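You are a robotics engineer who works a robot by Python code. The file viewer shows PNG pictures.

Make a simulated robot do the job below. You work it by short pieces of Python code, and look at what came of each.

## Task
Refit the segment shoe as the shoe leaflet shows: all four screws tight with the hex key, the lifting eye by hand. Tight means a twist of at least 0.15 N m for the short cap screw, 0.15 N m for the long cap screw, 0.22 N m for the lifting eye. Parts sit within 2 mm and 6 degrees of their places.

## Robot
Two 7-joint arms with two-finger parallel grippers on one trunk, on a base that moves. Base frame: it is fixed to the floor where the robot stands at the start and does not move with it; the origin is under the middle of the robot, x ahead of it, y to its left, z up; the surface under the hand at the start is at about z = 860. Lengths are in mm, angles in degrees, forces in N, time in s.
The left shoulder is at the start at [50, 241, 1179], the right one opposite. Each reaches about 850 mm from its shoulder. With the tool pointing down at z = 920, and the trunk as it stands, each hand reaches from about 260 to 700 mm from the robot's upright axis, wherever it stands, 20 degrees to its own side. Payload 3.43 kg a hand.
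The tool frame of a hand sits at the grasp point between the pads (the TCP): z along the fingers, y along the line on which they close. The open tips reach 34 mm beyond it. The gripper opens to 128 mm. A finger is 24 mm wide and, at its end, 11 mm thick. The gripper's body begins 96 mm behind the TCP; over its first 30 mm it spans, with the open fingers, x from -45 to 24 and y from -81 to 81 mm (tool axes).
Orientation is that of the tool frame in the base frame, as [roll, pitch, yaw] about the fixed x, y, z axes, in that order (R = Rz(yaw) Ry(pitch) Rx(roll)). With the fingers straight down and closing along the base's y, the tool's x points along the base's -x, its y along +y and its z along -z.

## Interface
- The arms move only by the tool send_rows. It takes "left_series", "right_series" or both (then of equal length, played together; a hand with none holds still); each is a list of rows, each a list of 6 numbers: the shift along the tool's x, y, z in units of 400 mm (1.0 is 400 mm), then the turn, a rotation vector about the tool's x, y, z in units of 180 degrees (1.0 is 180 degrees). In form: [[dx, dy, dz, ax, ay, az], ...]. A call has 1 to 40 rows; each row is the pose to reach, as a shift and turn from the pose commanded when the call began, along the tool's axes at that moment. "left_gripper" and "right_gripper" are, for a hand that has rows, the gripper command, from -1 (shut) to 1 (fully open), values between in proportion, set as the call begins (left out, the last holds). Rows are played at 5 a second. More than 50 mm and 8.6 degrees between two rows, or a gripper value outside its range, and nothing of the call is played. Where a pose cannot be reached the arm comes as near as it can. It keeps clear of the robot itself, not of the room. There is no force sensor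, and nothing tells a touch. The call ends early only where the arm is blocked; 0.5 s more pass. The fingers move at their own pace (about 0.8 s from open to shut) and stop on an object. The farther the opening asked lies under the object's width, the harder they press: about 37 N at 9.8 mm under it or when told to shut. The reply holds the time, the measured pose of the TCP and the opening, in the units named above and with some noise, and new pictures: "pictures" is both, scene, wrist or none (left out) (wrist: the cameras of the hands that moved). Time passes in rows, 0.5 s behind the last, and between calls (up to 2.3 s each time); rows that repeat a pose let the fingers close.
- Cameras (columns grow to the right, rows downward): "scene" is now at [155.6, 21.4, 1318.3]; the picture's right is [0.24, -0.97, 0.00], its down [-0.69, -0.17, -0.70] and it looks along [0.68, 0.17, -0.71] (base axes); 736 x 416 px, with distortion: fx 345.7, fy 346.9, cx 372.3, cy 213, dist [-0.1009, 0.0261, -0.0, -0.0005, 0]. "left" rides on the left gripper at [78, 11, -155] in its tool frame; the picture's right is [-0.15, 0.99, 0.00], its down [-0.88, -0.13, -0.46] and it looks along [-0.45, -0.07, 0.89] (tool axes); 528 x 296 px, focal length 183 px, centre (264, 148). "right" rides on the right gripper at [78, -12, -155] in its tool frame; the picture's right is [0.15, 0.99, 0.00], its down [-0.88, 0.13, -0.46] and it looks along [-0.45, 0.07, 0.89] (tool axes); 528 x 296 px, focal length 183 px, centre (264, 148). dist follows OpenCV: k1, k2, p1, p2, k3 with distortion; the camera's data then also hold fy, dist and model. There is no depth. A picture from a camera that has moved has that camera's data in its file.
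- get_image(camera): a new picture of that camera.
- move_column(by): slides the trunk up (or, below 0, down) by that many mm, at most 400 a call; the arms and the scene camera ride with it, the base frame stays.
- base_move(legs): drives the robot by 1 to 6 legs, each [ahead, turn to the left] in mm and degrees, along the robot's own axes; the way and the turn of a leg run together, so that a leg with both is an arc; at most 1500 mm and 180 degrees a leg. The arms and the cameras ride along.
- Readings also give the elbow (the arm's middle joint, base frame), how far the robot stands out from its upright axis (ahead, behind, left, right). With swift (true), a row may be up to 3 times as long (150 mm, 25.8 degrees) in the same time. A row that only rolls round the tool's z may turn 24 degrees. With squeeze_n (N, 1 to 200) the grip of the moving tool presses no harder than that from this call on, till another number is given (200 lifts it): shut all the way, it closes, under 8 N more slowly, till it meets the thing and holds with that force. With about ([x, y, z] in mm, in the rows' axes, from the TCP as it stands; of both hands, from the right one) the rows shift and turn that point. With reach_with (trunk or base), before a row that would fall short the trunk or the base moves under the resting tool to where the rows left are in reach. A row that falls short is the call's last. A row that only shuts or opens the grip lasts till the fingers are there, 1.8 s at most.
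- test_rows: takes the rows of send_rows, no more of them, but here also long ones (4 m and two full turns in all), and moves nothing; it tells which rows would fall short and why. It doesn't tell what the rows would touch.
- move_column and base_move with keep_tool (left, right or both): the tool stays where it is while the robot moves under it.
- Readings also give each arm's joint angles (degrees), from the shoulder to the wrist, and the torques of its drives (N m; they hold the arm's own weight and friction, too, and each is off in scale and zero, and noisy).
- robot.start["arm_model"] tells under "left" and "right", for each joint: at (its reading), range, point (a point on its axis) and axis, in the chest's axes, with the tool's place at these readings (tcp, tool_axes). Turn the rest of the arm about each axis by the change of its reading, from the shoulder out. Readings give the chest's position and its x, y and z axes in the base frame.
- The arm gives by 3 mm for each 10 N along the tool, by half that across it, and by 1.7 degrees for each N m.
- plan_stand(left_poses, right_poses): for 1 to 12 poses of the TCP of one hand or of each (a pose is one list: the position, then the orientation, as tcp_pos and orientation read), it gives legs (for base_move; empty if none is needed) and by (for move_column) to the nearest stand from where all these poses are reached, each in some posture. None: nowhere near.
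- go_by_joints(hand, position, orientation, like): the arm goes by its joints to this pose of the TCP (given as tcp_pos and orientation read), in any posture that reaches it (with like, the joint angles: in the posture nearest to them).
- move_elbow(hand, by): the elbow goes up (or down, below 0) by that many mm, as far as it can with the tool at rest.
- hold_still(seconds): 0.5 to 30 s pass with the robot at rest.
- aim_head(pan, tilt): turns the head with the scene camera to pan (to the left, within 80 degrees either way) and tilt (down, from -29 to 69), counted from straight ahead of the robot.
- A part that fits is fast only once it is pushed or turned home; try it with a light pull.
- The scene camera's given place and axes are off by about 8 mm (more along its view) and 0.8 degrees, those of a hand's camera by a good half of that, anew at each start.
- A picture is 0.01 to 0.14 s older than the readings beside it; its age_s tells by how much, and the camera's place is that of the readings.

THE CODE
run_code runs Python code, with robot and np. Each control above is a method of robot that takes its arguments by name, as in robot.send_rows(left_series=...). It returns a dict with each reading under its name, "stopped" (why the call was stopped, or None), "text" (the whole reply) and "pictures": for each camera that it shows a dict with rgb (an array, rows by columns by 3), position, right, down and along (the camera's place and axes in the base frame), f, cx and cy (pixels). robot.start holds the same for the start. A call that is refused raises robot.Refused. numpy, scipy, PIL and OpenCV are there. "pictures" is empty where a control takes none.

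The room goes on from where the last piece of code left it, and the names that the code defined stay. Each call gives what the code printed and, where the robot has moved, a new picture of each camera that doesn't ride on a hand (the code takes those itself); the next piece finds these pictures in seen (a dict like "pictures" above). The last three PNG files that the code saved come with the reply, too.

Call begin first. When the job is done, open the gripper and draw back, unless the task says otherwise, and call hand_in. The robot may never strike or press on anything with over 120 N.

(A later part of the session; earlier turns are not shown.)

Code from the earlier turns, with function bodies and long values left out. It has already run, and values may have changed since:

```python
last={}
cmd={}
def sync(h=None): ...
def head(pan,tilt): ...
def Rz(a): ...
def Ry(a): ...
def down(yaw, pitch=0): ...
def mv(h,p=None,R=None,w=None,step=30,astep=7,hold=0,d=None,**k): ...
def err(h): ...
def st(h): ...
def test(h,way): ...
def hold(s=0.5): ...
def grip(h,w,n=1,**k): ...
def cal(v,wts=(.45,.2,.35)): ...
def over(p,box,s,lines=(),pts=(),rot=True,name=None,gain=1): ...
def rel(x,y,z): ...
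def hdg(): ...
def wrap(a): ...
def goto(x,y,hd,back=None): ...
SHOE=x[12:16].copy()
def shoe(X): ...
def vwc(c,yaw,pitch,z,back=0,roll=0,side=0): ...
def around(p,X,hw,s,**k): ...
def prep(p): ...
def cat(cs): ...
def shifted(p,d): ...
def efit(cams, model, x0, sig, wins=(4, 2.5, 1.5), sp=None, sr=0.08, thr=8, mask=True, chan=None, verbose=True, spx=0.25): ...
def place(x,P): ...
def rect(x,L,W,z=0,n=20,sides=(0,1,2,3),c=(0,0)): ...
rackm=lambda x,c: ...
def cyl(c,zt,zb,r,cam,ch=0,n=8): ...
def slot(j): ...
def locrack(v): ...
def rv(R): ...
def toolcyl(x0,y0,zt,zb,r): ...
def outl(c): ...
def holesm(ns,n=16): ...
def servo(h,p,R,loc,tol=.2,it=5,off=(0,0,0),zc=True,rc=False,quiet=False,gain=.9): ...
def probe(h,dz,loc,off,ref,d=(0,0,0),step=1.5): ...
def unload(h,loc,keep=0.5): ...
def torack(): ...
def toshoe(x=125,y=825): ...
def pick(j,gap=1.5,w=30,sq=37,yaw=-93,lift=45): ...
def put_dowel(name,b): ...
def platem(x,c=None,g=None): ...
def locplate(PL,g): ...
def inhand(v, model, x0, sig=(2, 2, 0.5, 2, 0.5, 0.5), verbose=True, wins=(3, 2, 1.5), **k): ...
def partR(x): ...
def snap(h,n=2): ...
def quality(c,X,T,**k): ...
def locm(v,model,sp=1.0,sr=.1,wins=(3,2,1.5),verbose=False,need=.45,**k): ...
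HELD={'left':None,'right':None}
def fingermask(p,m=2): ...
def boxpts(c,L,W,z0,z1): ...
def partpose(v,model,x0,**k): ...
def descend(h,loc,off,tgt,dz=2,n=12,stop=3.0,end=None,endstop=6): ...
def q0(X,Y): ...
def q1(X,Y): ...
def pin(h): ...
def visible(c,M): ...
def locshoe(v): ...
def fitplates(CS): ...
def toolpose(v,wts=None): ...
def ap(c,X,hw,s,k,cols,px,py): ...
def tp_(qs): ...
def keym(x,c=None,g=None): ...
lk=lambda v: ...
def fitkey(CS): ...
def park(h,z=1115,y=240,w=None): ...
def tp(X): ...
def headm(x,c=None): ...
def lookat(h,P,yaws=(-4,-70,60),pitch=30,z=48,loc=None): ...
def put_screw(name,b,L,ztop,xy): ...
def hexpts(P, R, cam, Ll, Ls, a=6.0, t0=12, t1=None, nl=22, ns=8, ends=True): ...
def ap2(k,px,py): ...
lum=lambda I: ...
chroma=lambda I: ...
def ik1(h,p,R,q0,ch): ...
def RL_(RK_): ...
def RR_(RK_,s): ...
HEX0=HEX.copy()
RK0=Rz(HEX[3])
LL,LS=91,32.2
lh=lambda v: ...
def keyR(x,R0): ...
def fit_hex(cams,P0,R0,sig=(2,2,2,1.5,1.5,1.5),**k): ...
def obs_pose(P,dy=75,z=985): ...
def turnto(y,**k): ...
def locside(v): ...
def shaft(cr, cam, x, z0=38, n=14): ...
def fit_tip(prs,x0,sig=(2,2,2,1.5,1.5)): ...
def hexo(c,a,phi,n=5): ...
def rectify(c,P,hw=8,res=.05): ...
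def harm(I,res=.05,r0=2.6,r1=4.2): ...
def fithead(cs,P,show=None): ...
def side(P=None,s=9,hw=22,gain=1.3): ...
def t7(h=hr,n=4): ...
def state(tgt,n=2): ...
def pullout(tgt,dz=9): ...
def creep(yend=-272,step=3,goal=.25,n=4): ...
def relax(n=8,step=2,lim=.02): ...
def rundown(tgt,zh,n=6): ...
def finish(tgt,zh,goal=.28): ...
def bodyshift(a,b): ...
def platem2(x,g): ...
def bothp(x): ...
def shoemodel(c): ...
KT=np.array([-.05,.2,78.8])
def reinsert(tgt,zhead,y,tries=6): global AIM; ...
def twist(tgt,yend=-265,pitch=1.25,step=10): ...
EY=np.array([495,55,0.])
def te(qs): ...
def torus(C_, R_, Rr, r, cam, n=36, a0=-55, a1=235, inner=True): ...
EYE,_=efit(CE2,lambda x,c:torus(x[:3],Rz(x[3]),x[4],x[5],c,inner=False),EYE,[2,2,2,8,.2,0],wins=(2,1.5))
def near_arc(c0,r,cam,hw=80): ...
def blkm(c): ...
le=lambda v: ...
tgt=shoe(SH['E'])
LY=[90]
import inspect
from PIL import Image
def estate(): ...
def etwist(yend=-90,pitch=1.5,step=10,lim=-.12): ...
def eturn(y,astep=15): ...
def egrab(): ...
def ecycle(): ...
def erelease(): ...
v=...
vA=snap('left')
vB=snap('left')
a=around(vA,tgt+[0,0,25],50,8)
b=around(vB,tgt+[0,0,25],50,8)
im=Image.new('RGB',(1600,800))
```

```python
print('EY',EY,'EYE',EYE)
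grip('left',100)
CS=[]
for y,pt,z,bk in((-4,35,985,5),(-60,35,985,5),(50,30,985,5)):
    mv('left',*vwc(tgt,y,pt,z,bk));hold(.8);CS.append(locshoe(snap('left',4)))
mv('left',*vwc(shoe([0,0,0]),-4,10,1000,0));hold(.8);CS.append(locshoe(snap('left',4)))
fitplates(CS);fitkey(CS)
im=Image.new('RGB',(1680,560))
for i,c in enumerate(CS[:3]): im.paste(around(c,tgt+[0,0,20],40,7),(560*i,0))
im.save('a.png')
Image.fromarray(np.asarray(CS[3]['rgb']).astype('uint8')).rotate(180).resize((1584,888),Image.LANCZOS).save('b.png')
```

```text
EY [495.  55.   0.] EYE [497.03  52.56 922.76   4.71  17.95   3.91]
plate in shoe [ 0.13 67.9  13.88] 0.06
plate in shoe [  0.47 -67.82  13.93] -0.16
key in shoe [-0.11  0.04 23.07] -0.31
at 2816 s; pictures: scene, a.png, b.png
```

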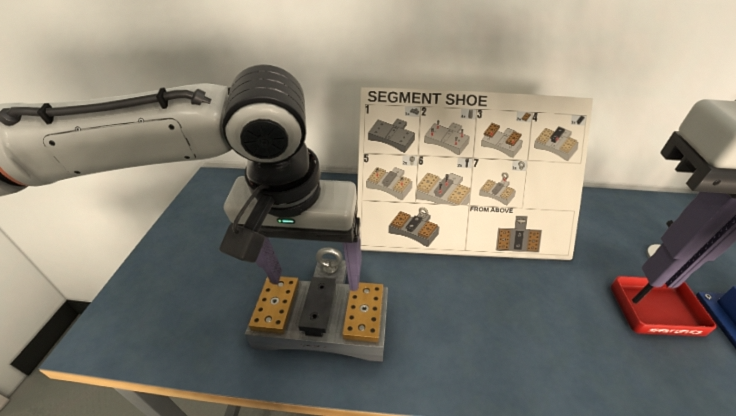

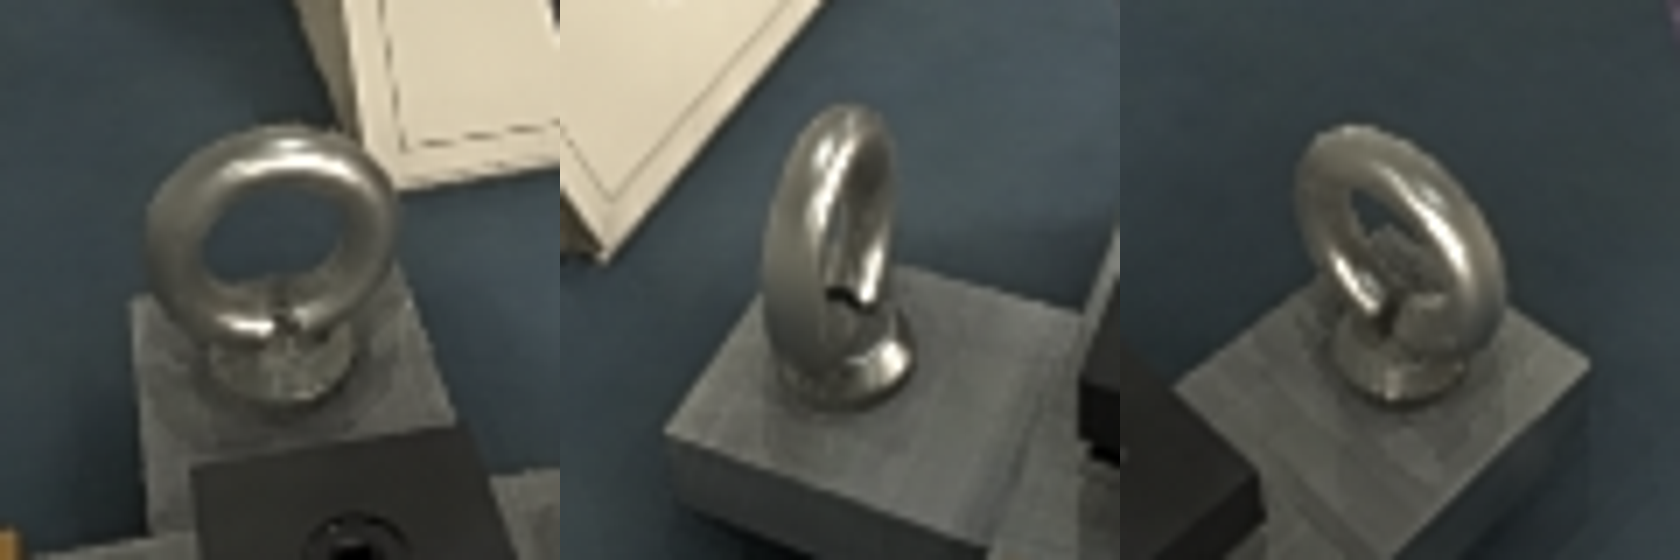

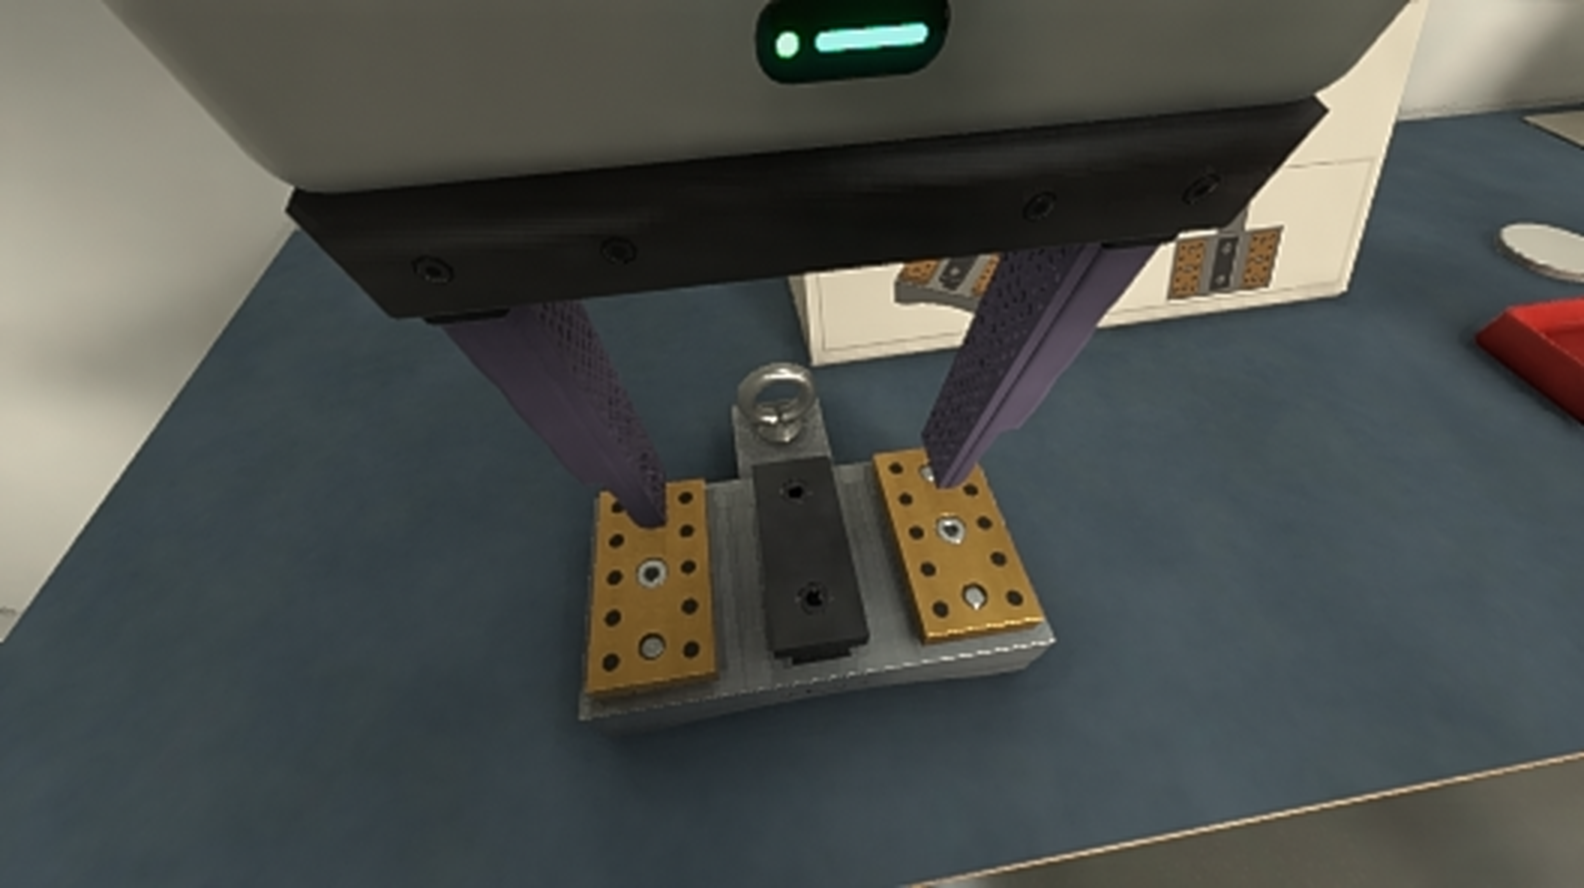

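```python
x,_=efit(CS[:3],lambda x,c:torus(x[:3],Rz(x[3]),17.95,3.91,c,inner=False),[*(tgt+[0,0,27]),SHOE[3]],[3,3,4,6]);print('ring centre - hole',x[:3]-tgt,'yaw vs shoe',x[3]-SHOE[3])
mv('left',[*cmd['left'][0][:2],1070]);park('left');pin('left');sync('right');st('left');st('right')
goto(135,600,-3.4);hold(.5);sync();st('left');st('right')
hd=hdg(); RK1=Rz(hd+90)@Ry(45); Pk=rel(450,0,1040)-RK1[:,0]*45
pr=Pk+RK1[:,0]*12; Rr_=RR_(RK1,1); pl=Pk+RK1[:,0]*73.5+RK1[:,2]*31; Rl_=RL_(RK1)
print(pr,pl,'rot right',rv(Rr_@cmd['right'][1].T))
print(test('right',[(pr+[0,0,60],Rr_),(pr,Rr_)]))
print('HEX0',HEX0,RK0,LL,LS,KT)
```

```text
fit [690.88 821.64 922.38   1.35] sd [0.07 0.07 0.1  0.26] n 106 rms px 0.31
ring centre - hole [ 1.02  0.61 28.51] yaw vs shoe 4.707661195348359
left pos [ 538.3  961.8 1114. ] ori [180.0, 10.1, 176.5] open 99.4 err [0. 0. 0. 0. 0. 0.] q [105.5, 60.3, -76.7, 123.9, 102.5, -103.2, 65.2] t 2819.5
right pos [ 512.6  456.6 1124.5] ori [-179.9, 5.0, 176.6] open 5.4 err [0. 0. 0. 0. 0. 0.] q [101.8, 59.3, -71.7, 117.4, -75.1, 109.7, -118.8] t 2819.5
legs [[0.0, -91.0], [142.6, 0.0], [0.0, 90.8]]
base [133.5, 596.9, -3.4] t 2828.6
left pos [ 529.   819.8 1115. ] ori [-179.9, 10.0, 176.7] open 99.4 err [0. 0. 0. 0. 0. 0.] q [105.3, 60.3, -76.6, 123.7, 102.5, -103.3, 65.0] t 2829.1
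right pos [ 502.8  315.7 1125.1] ori [-179.9, 5.0, 176.7] open 5.4 err [0. 0. 0. 0. 0. 0.] q [101.6, 59.3, -71.6, 117.4, -75.2, 109.7, -118.7] t 2829.1
[ 581.32  547.02 1063.33] [ 585.2   612.31 1041.77] rot right [45.27  2.1   1.87]
every row is in reach
{'stopped': None, 'text': 'every row is in reach', 'every row is in reach': '', 'pictures': {}}
HEX0 [ 702.65 -106.05  862.89  126.66   91.46   32.39    6.  ] [[-0.6 -0.8  0. ]
 [ 0.8 -0.6  0. ]
 [ 0.   0.   1. ]] 91 32.2 [-0.05  0.2  78.8 ]
at 2829 s; pictures: scene
```

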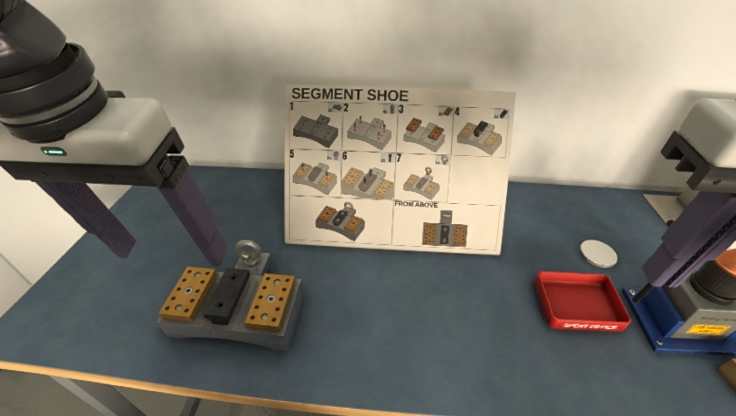

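```python
mv('right',pr+[0,0,60],Rr_);mv('right',pr,Rr_,hold=2);st('right')
mv('left',rel(440,220,1120),down(hd+45),w=40);st('left')
pb=pl+RK1[:,2]*45
test('left',[(pb+[0,60,40],Rl_),(pb,Rl_),(pl,Rl_)])
mv('left',pb+[0,60,40],Rl_);mv('left',pb,Rl_,step=15,hold=2);st('left')
hold(.8);vl=snap('left',4);vr=snap('right',4)
im=Image.new('RGB',(1056,1184));im.paste(Image.fromarray(vl['rgb'].astype('uint8')).resize((1056,592)),(0,0));im.paste(Image.fromarray(vr['rgb'].astype('uint8')).resize((1056,592)),(0,592));im.save('a.png')
print(HELD)
```

```text
right pos [ 580.3  547.  1063. ] ori [135.0, 0.1, 177.0] open 5.4 err [-1.02 -0.02 -0.33 -0.01 -0.1   0.4 ] q [78.4, 42.8, -70.6, 105.6, -72.7, 64.1, -122.1] t 2832.7
left pos [ 584.1  791.8 1118.3] ori [-179.8, 0.0, -138.1] open 39.5 err [-1.67  1.28 -1.7  -0.15 -0.13  0.3 ] q [107.8, 46.9, -85.9, 102.1, 105.8, -103.7, 102.6] t 2834.5
every row is in reach
left pos [ 585.   645.1 1072.5] ori [179.9, -44.7, -93.4] open 39.5 err [-2.09  1.03 -1.09  0.3   0.05 -0.07] q [88.0, 51.2, -82.1, 106.1, 118.6, -60.6, 138.6] t 2838.1
{'left': None, 'right': [[[4.0, 4.0, 30], [4.0, 4.0, 81], [4.0, -4.0, 30], [4.0, -4.0, 81], [-4.0, 4.0, 30], [-4.0, 4.0, 81], [-4.0, -4.0, 30], [-4.0, -4.0, 81]]]}
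at 2839 s; pictures: scene, a.png
```

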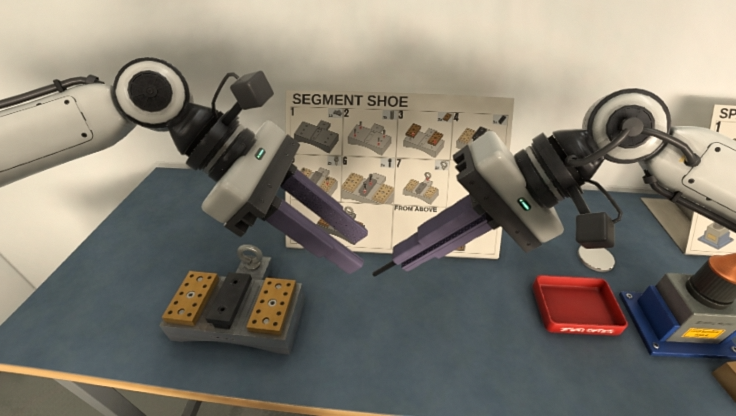

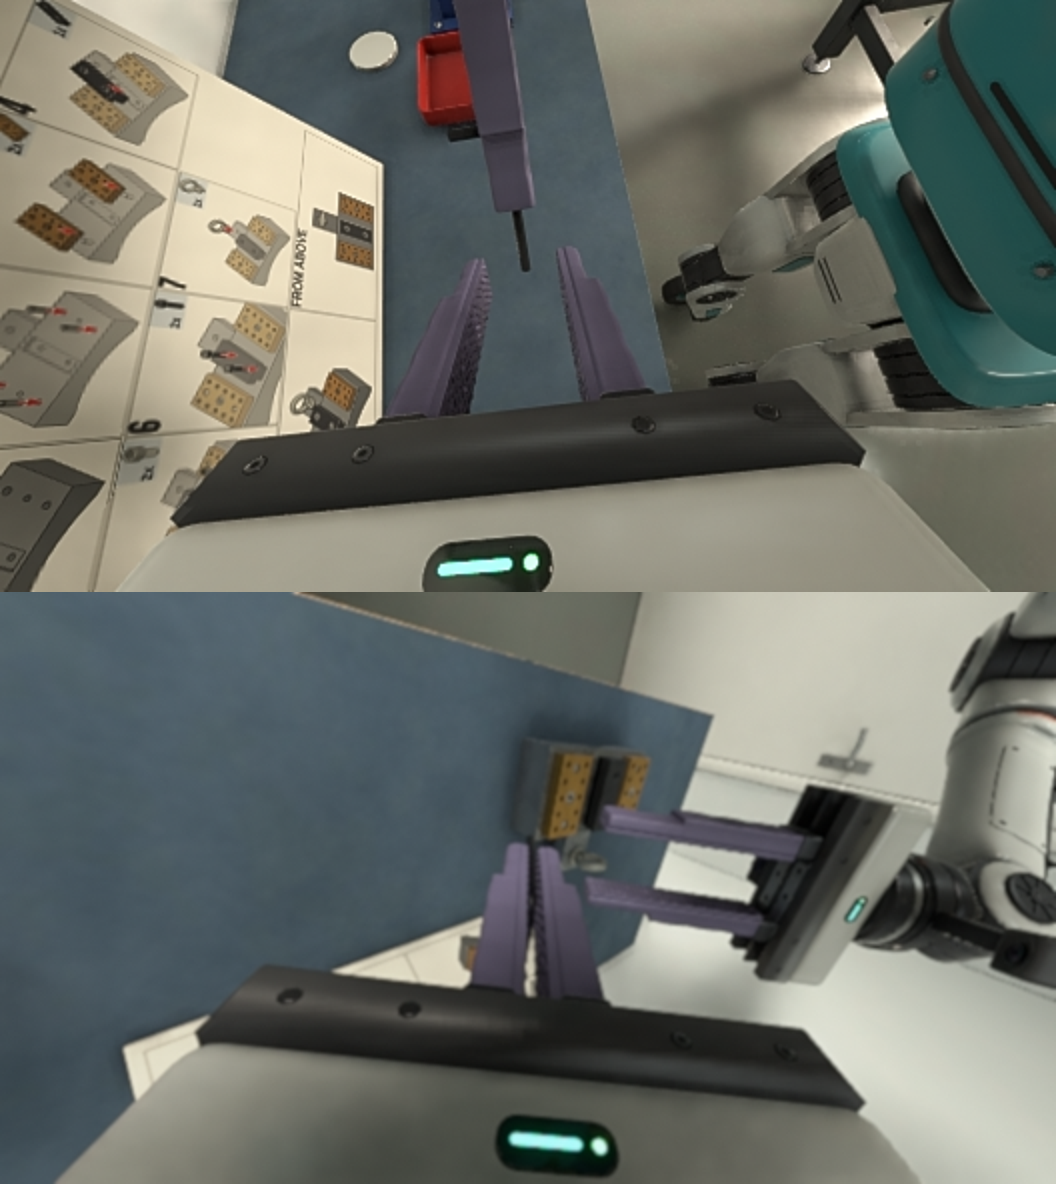

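```python
mv('left',pl+RK1[:,2]*18-err('left')[:3],Rl_,step=10,hold=2);hold(.8);vl=snap('left',4);vr=snap('right',4)
cl,cr=cal(vl),cal(vr)
def keyline(P,R): return [np.array([P-R[:,1]*LS,P,P+R[:,0]*LL])]
def tipl(c,w):
    return [np.array([c['tp']+c['tR']@[x_,s*w/2,z_] for x_,z_ in((-8,10),(-8,34),(8,34),(8,10))]) for s in(1,-1)]
Pn=cr['tp']+cr['tR']@[0,0,-12.2];Rn=np.stack([cr['tR'][:,2],np.cross(cr['tR'][:,1],cr['tR'][:,2]),cr['tR'][:,1]],1)
print('key nominal',Pn-Pk,rv(Rn@RK1.T))
g=Pn+Rn[:,0]*73.5
print('grip point in left tool',cl['tR'].T@(g-cl['tp']))
a=around(cl,Pn+Rn[:,0]*50,50,8,lines=keyline(Pn,Rn));b=around(cr,g,50,8,lines=keyline(Pn,Rn)+tipl(cl,last['left_opening']))
im=Image.new('RGB',(1600,800));im.paste(a,(0,0));im.paste(b,(800,0));im.save('a.png')
```

```text
key nominal [-0.47 -0.02  0.37] [-0.02 -0.1   0.32]
grip point in left tool [ 0.62  0.42 49.1 ]
at 2841 s; pictures: scene, a.png
```

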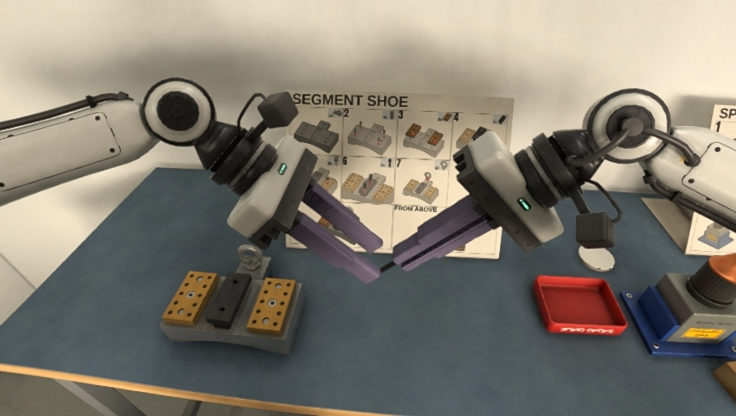

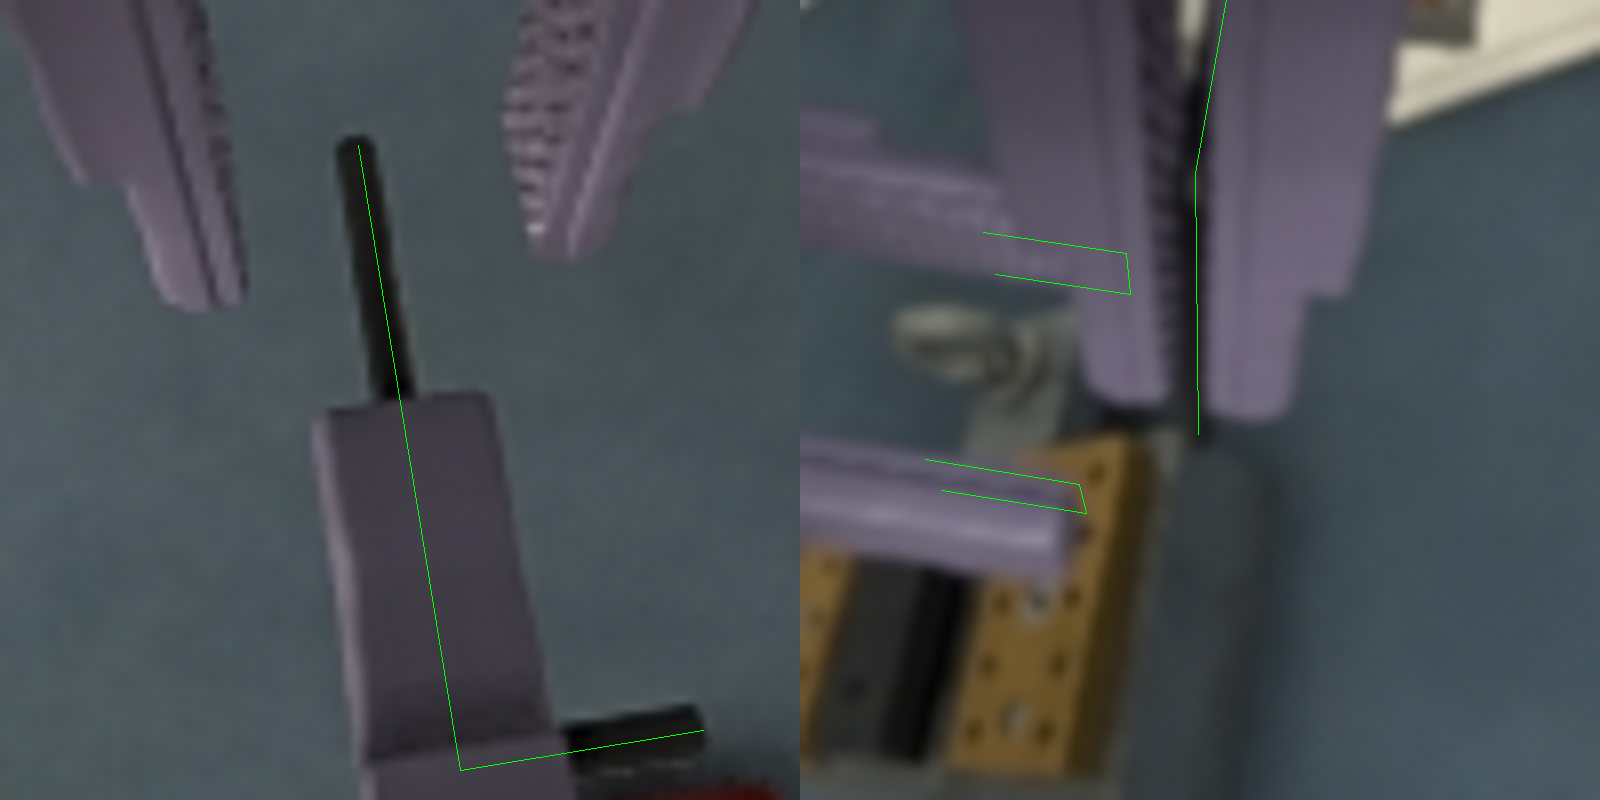

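```python
mv('left',d=cl['tR']@np.array([.6,.4,49.1-29.5]),step=6,hold=2);hold(.8);vl=snap('left',4);vr=snap('right',4)
cl,cr=cal(vl),cal(vr)
Pn=cr['tp']+cr['tR']@[0,0,-12.2];Rn=np.stack([cr['tR'][:,2],np.cross(cr['tR'][:,1],cr['tR'][:,2]),cr['tR'][:,1]],1)
g=Pn+Rn[:,0]*73.5
print('grip point in left tool',cl['tR'].T@(g-cl['tp']))
a=around(cl,Pn+Rn[:,0]*50,50,8,lines=keyline(Pn,Rn));b=around(cr,g,50,8,lines=keyline(Pn,Rn)+tipl(cl,last['left_opening']))
im=Image.new('RGB',(1600,800));im.paste(a,(0,0));im.paste(b,(800,0));im.save('a.png')
```

```text
grip point in left tool [-0.29  1.44 29.  ]
at 2843 s; pictures: scene, a.png
```

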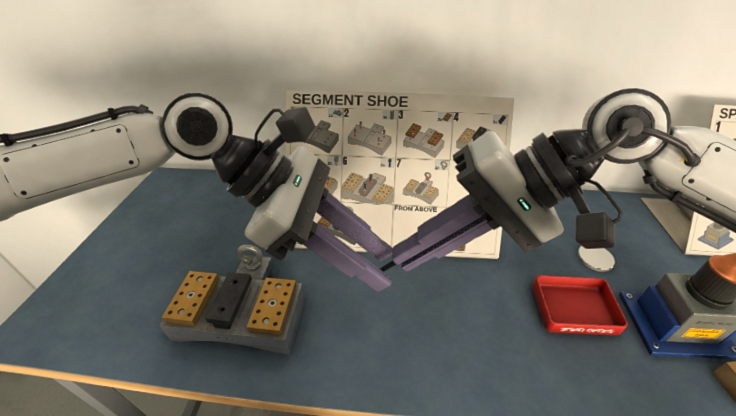

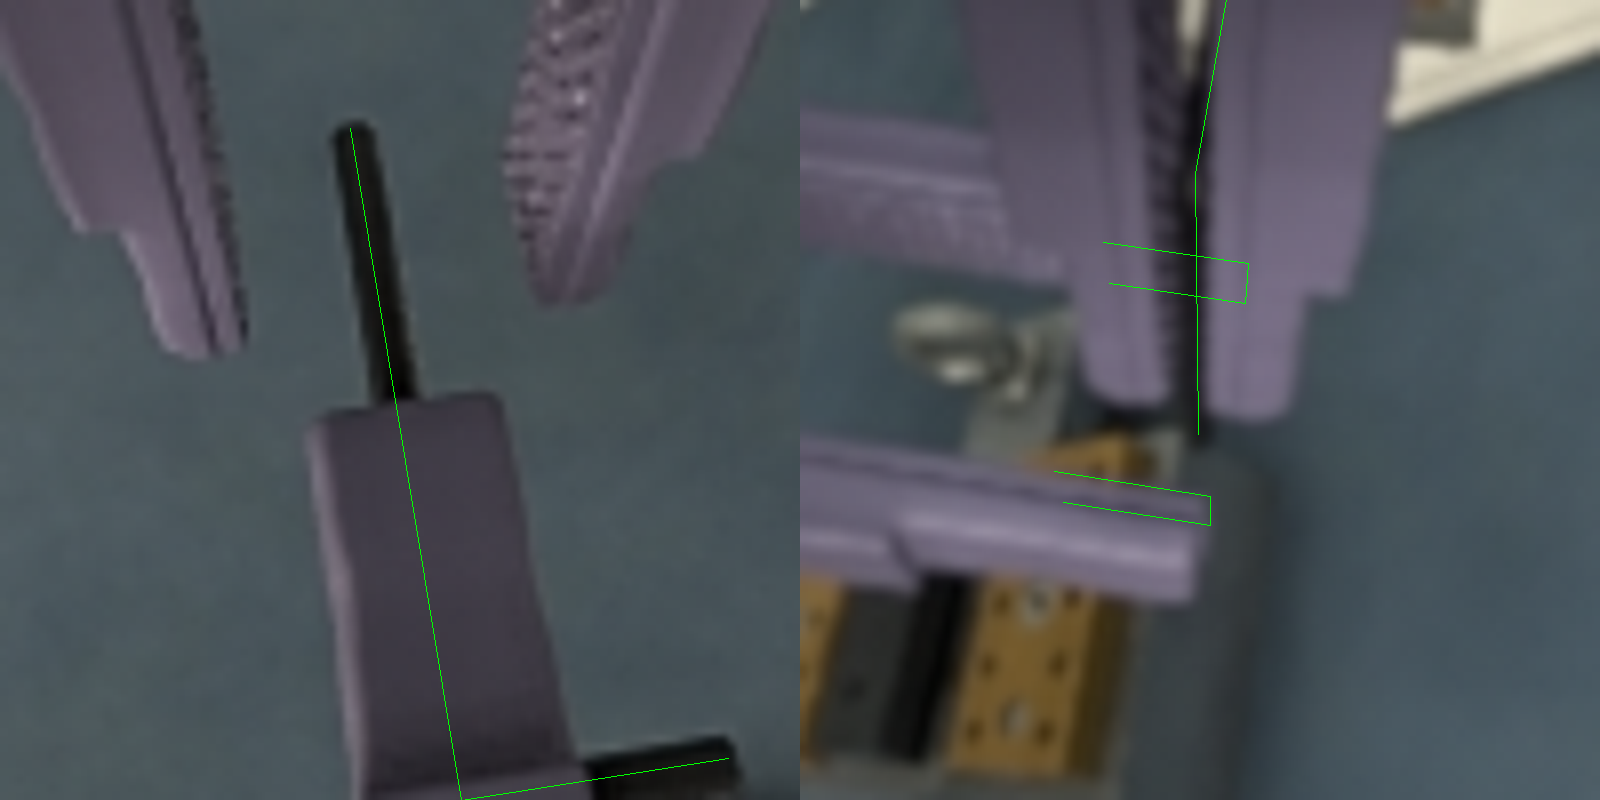

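```python
mv('left',d=cl['tR']@np.array([0,1.0,-.4]),step=6,hold=2)
grip('left',16);print(grip('left',0,squeeze_n=30));hold(1.);st('left');st('right')
vl=snap('left',4);vr=snap('right',4);cl,cr=cal(vl),cal(vr)
Pn=cr['tp']+cr['tR']@[0,0,-12.2];Rn=np.stack([cr['tR'][:,2],np.cross(cr['tR'][:,1],cr['tR'][:,2]),cr['tR'][:,1]],1)
g=Pn+Rn[:,0]*73.5
print('grip point in left tool',cl['tR'].T@(g-cl['tp']))
a=around(cl,Pn+Rn[:,0]*50,50,8,lines=keyline(Pn,Rn));b=around(cr,g,50,8)
im=Image.new('RGB',(1600,800));im.paste(a,(0,0));im.paste(b,(800,0));im.save('a.png')
```

```text
5.6
left pos [ 584.6  611.3 1041. ] ori [179.8, -44.8, -93.3] open 5.6 err [-1.    1.26 -1.    0.21  0.13 -0.04] q [85.2, 46.4, -84.4, 105.8, 113.6, -55.5, 141.4] t 2846.4
right pos [ 580.4  547.1 1063.2] ori [135.0, 0.3, 177.0] open 5.4 err [-0.92  0.08 -0.13 -0.02 -0.3   0.4 ] q [77.7, 42.9, -70.9, 105.7, -73.2, 63.4, -122.4] t 2846.4
grip point in left tool [ 0.14 -0.57 30.21]
at 2846 s; pictures: scene, a.png
```

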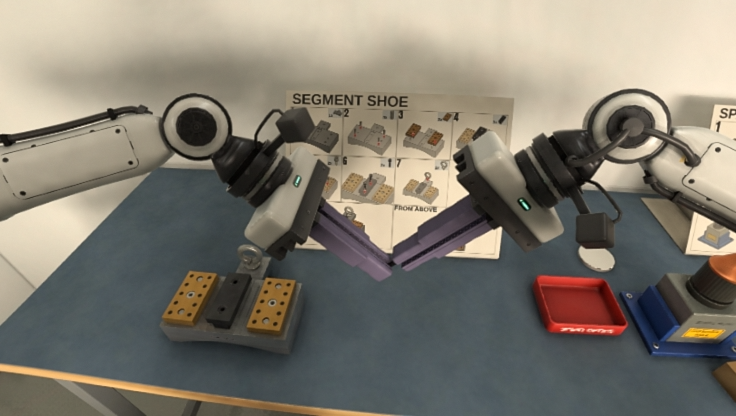

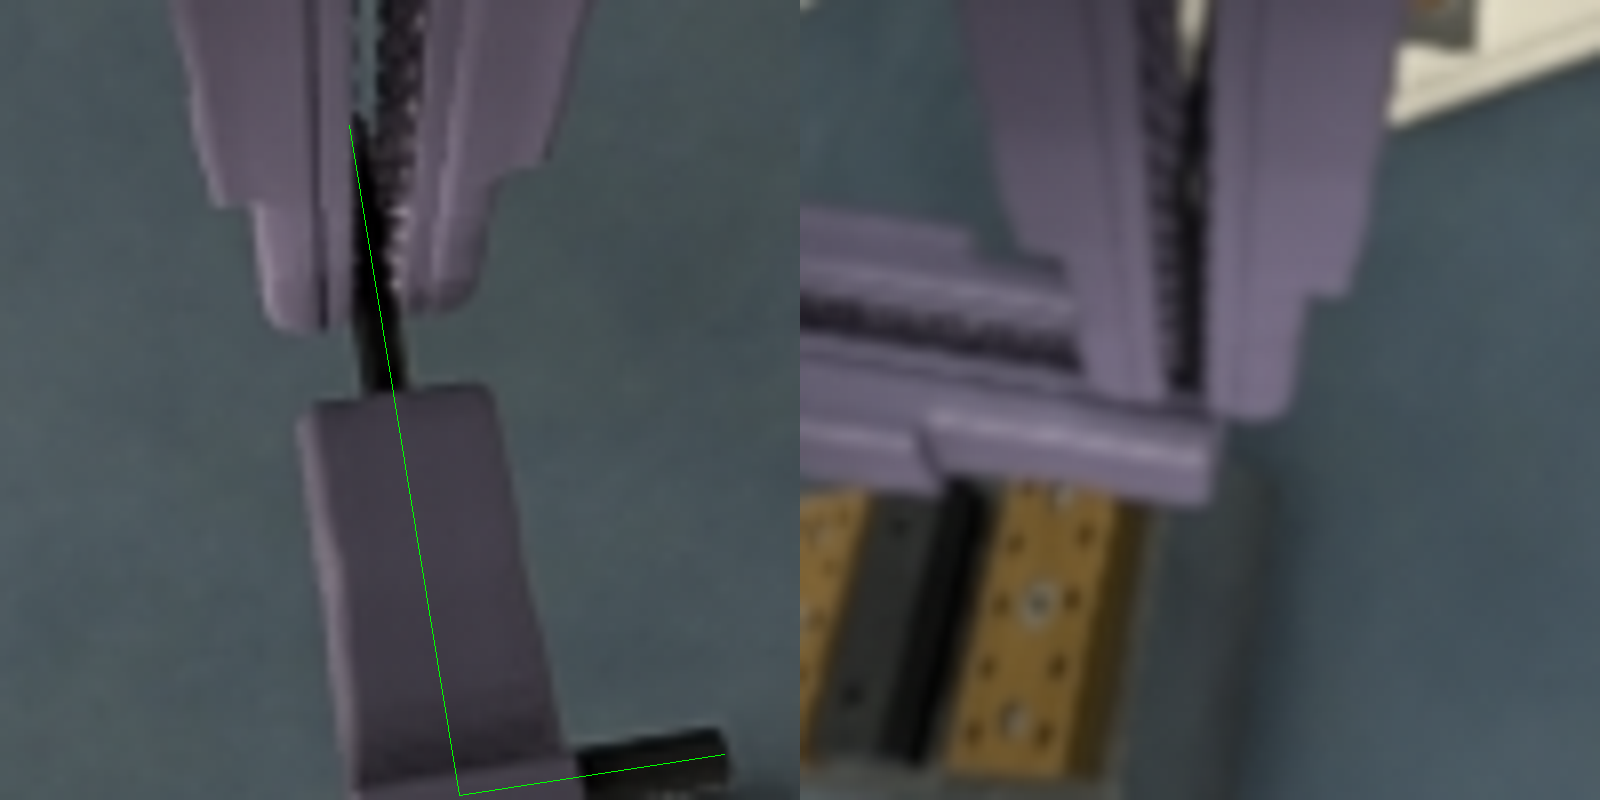

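```python
grip('right',22);hold(.8);vl=snap('left',4);st('left')
a=around(cal(vl),Pn+Rn[:,0]*50,50,8,lines=keyline(Pn,Rn))
assert last['left_opening']>4
mv('right',d=-RK1[:,0]*70,step=12,hold=1);HELD['right']=None;hold(.8)
vl=snap('left',4);vr=snap('right',4);cl,cr=cal(vl),cal(vr);st('left')
b=around(cl,Pn+Rn[:,0]*50,50,8,lines=keyline(Pn,Rn));c_=around(cr,Pn+Rn[:,0]*30,50,8,lines=keyline(Pn,Rn))
im=Image.new('RGB',(2400,800));im.paste(a,(0,0));im.paste(b,(800,0));im.paste(c_,(1600,0));im.resize((1800,600)).save('a.png')
```

```text
left pos [ 584.5  611.3 1041. ] ori [179.9, -44.8, -93.4] open 5.6 err [-1.1   1.26 -1.    0.2   0.06 -0.07] q [85.2, 46.4, -84.4, 105.8, 113.6, -55.5, 141.3] t 2848.0
left pos [ 584.6  611.3 1041. ] ori [179.9, -44.8, -93.4] open 5.6 err [-1.    1.26 -1.    0.2   0.06 -0.07] q [85.2, 46.4, -84.4, 105.8, 113.6, -55.5, 141.3] t 2850.6
at 2851 s; pictures: scene, a.png
```

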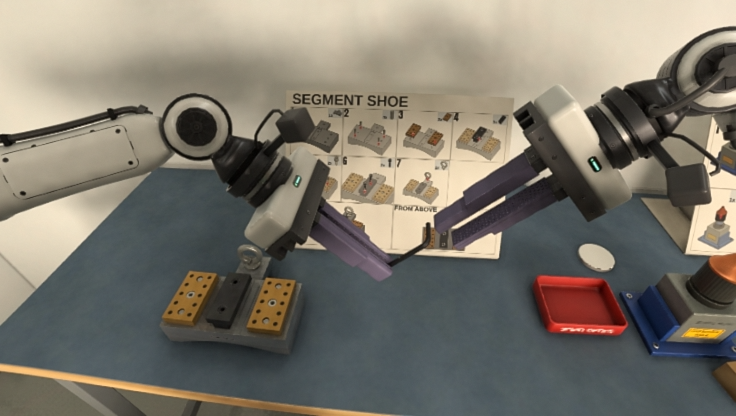

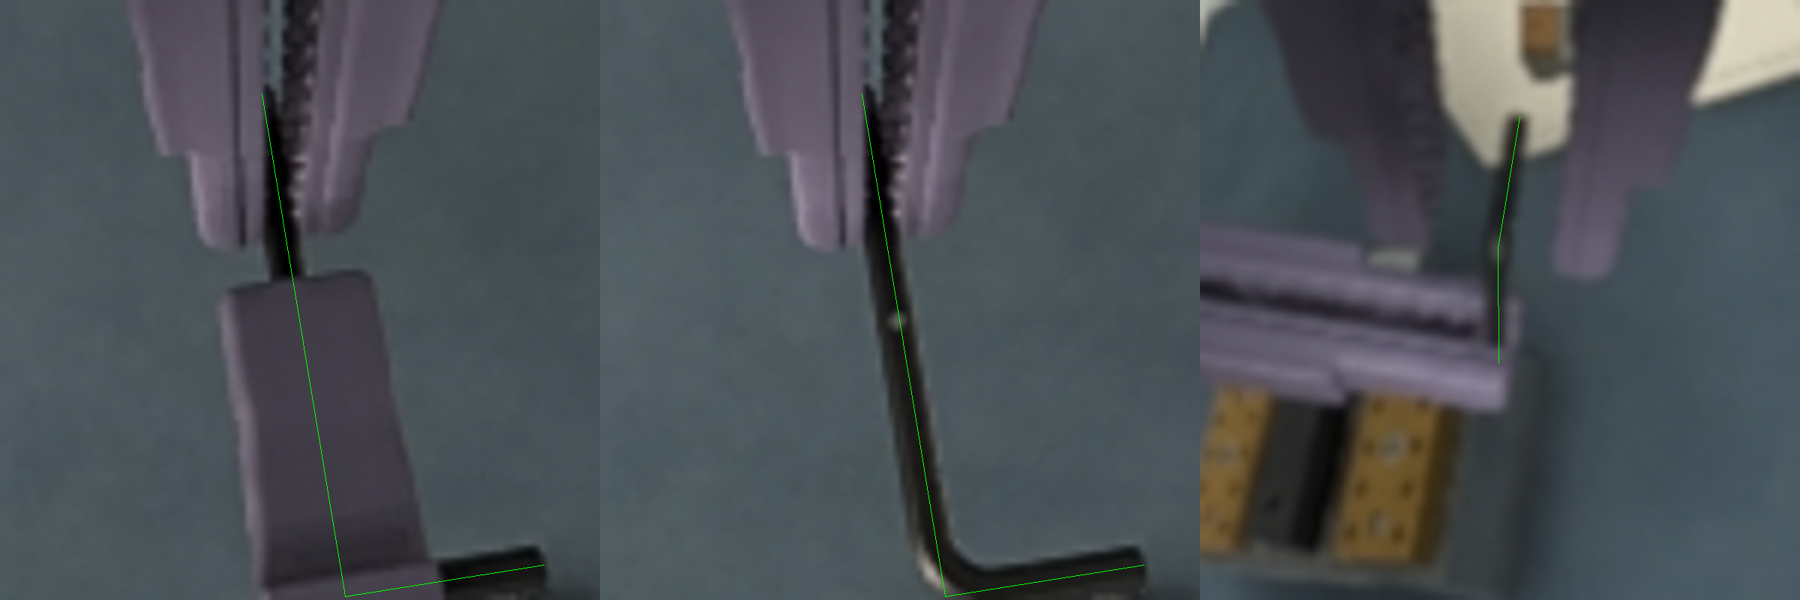

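```python
KL=(cl['tR'].T@(Pn-cl['tp']),cl['tR'].T@Rn);print('key in left tool',KL)
try:
    Pf,Rf=fit_hex([cl,cr],Pn,Rn,t1=None);print('fit in left tool',cl['tR'].T@(Pf-cl['tp']),rv(Rf@Rn.T))
except Exception as e: print(e)
mv('right',d=-RK1[:,0]*40,step=20)
mv('right',rel(380,-260,1125),down(hdg(),5),step=25)
mv('left',rel(440,220,1125),down(hd+45),step=20);park('left',z=1125);st('left');st('right')
hold(.5);v0=snap('left')
goto(90,110,-93.4,back=0);pin('left');sync('right');st('left');st('right')
v=snap('left');Image.fromarray(v['rgb'].astype('uint8')).resize((1056,592),Image.LANCZOS).save('a.png')
```

```text
key in left tool (array([73.61, -0.55, 30.  ]), array([[-1.  , -0.  , -0.  ],
       [-0.  ,  1.  ,  0.01],
       [ 0.  ,  0.01, -1.  ]]))
fit [-0.76 -0.06  0.66  0.81  0.84 -0.28] sd [0.08 0.13 0.13 0.56 0.23 0.14] n 100 rms px 0.24
fit in left tool [74.15  0.2  29.6 ] [-0.82  0.42 -0.78]
left pos [ 525.3  816.  1125.4] ori [179.9, 9.8, 176.5] open 5.6 err [-1.76  1.96  0.4   0.11  0.19 -0.08] q [109.0, 59.7, -80.8, 123.7, 103.6, -101.5, 65.5] t 2857.8
right pos [ 498.9  314.7 1125.7] ori [179.7, 4.7, 176.9] open 22.3 err [ 1.49 -0.22  0.7   0.32  0.28  0.33] q [100.5, 60.8, -71.9, 119.4, -75.5, 108.3, -118.5] t 2857.8
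legs [[0.0, -91.7], [488.9, 0.0], [0.0, 1.7]]
base [90.9, 114.0, -93.3] t 2865.7
left pos [ 308.8 -282.8 1124. ] ori [179.9, 9.9, 86.3] open 5.6 err [0. 0. 0. 0. 0. 0.] q [108.9, 59.8, -80.7, 124.0, 103.5, -101.4, 65.7] t 2866.2
right pos [-190.6 -252.  1125.9] ori [-180.0, 4.9, 86.4] open 22.3 err [0. 0. 0. 0. 0. 0.] q [100.5, 60.7, -71.9, 119.6, -75.6, 108.5, -117.9] t 2866.2
at 2866 s; pictures: scene, a.png
```

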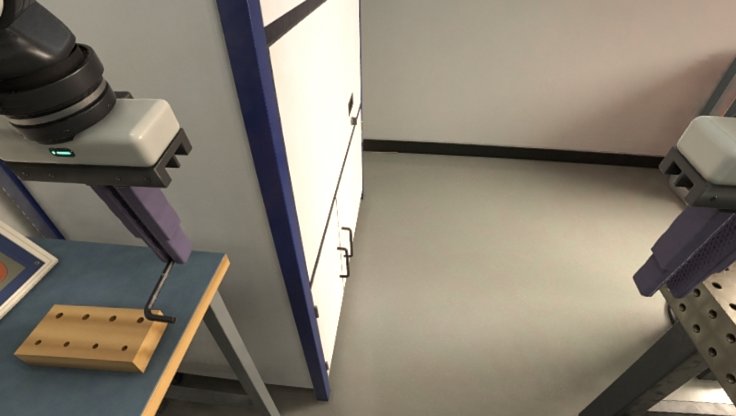

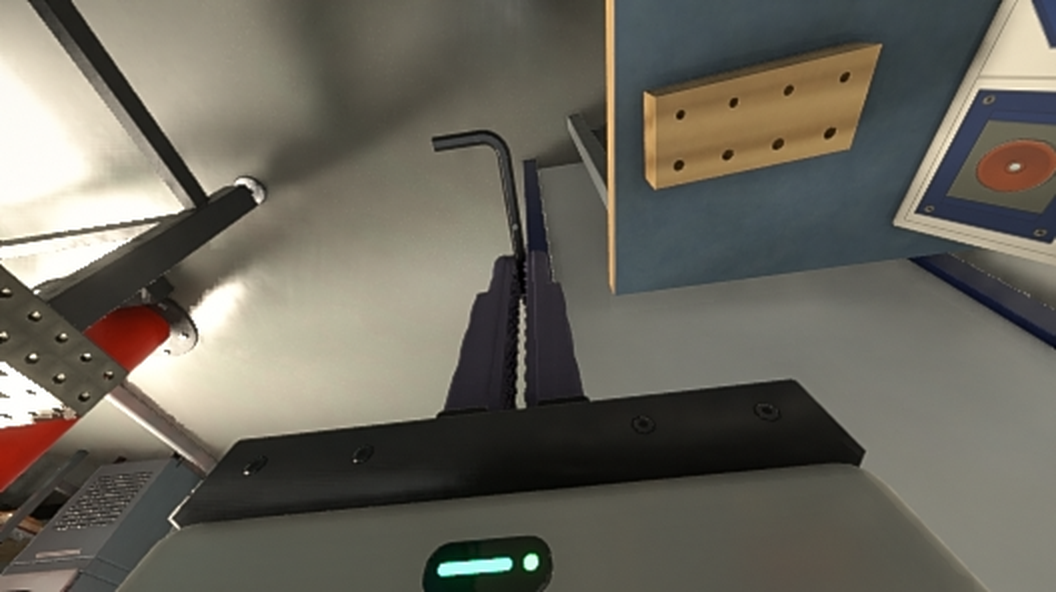

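```python
head(65,45)
gp=HEX0[:3]+RK0[:,0]*74;print(gp)
way=[([600,-150,1115],down(-93)),([660,-110,1100],down(-160)),([660,-70,1090],down(-200)),([*gp[:2],1060],down(126.66)),([*gp[:2],894.2],down(126.66))]
test('left',way)
for p,R in way[:3]: mv('left',p,R,step=25);print(last['left_joint angles'],last['left_elbow'])
hold(.5);v=snap('left');Image.fromarray(v['rgb'].astype('uint8')).resize((1056,592),Image.LANCZOS).save('a.png')
```

```text
[658.47 -46.68 862.89]
every row is in reach
[91.1, 111.0, -63.7, 115.6, 102.4, -114.6, 7.8] [630.3, 121.4, 1221.0]
[69.4, 125.7, -58.5, 109.7, 106.3, -99.2, -77.8] [599.7, 181.0, 1279.5]
[76.3, 132.1, -64.2, 114.0, 104.9, -100.0, -121.1] [580.4, 219.3, 1267.2]
at 2876 s; pictures: scene, a.png
```

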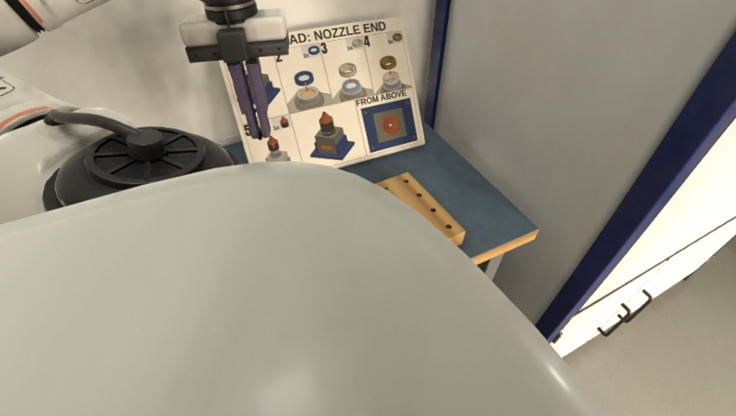

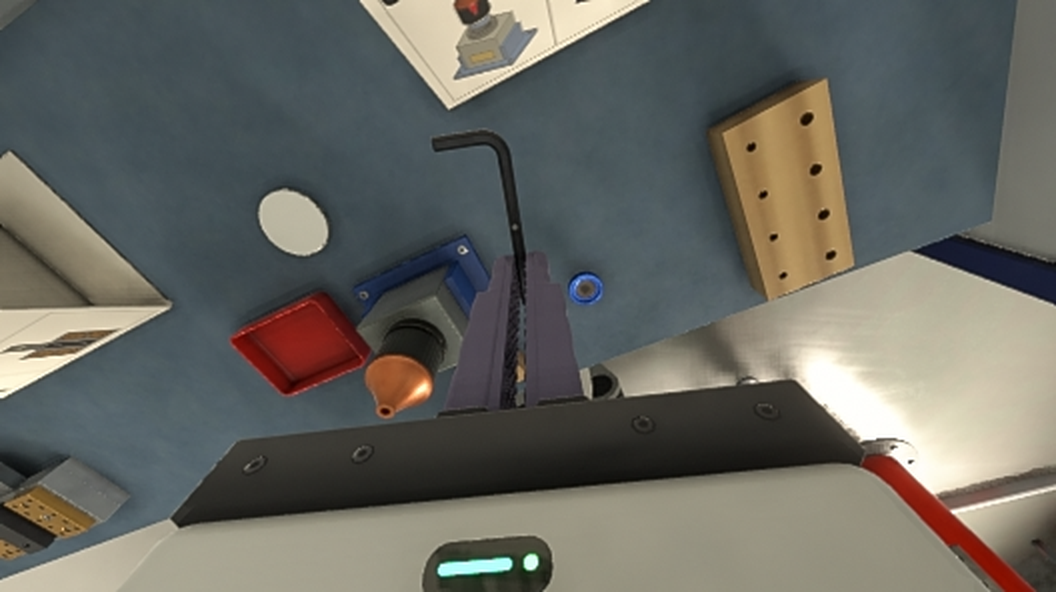

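```python
mv('left',[*gp[:2],1075],down(-233.34),step=20);st('left')
mv('left',[*gp[:2],980],step=15);mv('left',[*gp[:2],924],step=10,hold=2);hold(.6);st('left')
v=snap('left',4);c=cal(v)
over(c,(0,0,528,296),3,lines=keyline(HEX0[:3],RK0),rot=False,name='a.png')
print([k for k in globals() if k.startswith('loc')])
```

```text
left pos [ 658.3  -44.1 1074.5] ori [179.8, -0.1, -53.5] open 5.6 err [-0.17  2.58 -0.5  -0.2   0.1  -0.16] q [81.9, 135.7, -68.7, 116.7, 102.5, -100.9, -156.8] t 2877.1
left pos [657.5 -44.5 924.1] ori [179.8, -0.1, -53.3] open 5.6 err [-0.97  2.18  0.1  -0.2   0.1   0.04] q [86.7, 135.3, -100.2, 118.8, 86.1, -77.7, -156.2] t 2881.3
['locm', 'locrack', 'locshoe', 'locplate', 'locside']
at 2881 s; pictures: scene, a.png
```

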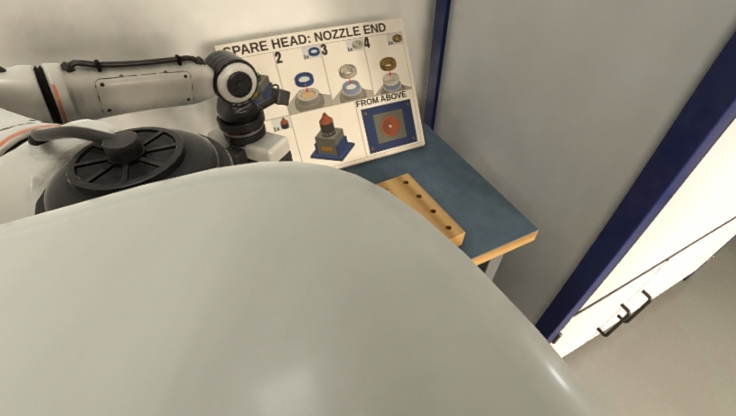

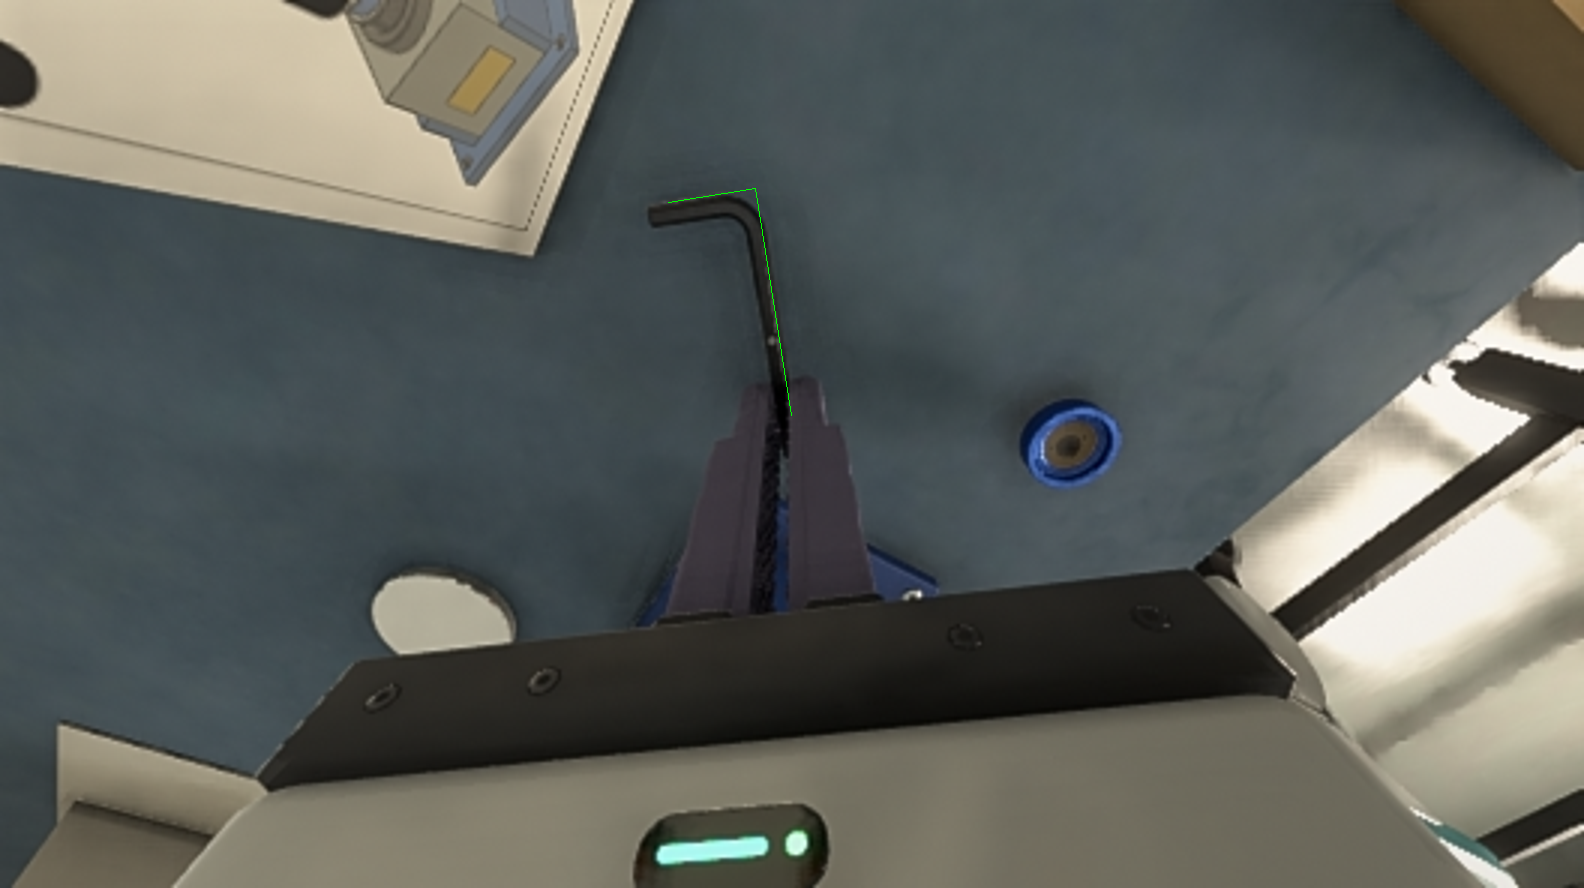

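```python
mv('left',d=[.9,-2,-24],step=6,hold=2)
for i in range(8):
    hold(.5);v=snap('left',1);c=cal(v);print('cmd z %.1f'%cmd['left'][0][2],'meas',last['left_tcp_pos'],'fused %.2f'%c['tp'][2],last['left_joint torques'][:4],last['left_opening'])
    if cmd['left'][0][2]<893.6 or (i>1 and last['left_tcp_pos'][2]-cmd['left'][0][2]>1.8): break
    mv('left',d=[0,0,-1.1],step=2,hold=1)
around(c,HEX0[:3]+RK0[:,0]*45,55,7,lines=keyline(HEX0[:3],RK0),name='a.png')
```

```text
cmd z 900.0 meas [658.3, -47.2, 900.6] fused 900.55 [-2.94, 0.89, 5.13, 0.79] 5.6
cmd z 898.9 meas [658.7, -46.8, 898.4] fused 898.65 [-2.68, 0.54, 4.98, 0.94] 5.6
cmd z 897.8 meas [658.1, -46.4, 898.4] fused 897.98 [-2.87, 0.79, 4.91, 0.78] 5.6
cmd z 896.7 meas [657.9, -45.7, 895.9] fused 896.68 [-2.76, 0.63, 5.06, 0.89] 5.6
cmd z 895.6 meas [659.8, -46.6, 895.3] fused 895.41 [-2.84, 0.76, 5.14, 0.95] 5.6
cmd z 894.5 meas [659.1, -47.1, 893.6] fused 894.91 [-2.87, 0.59, 5.09, 0.89] 5.6
cmd z 893.4 meas [659.0, -47.1, 893.1] fused 894.44 [-3.02, 0.52, 4.69, 0.79] 5.6
at 2889 s; pictures: scene, a.png
```

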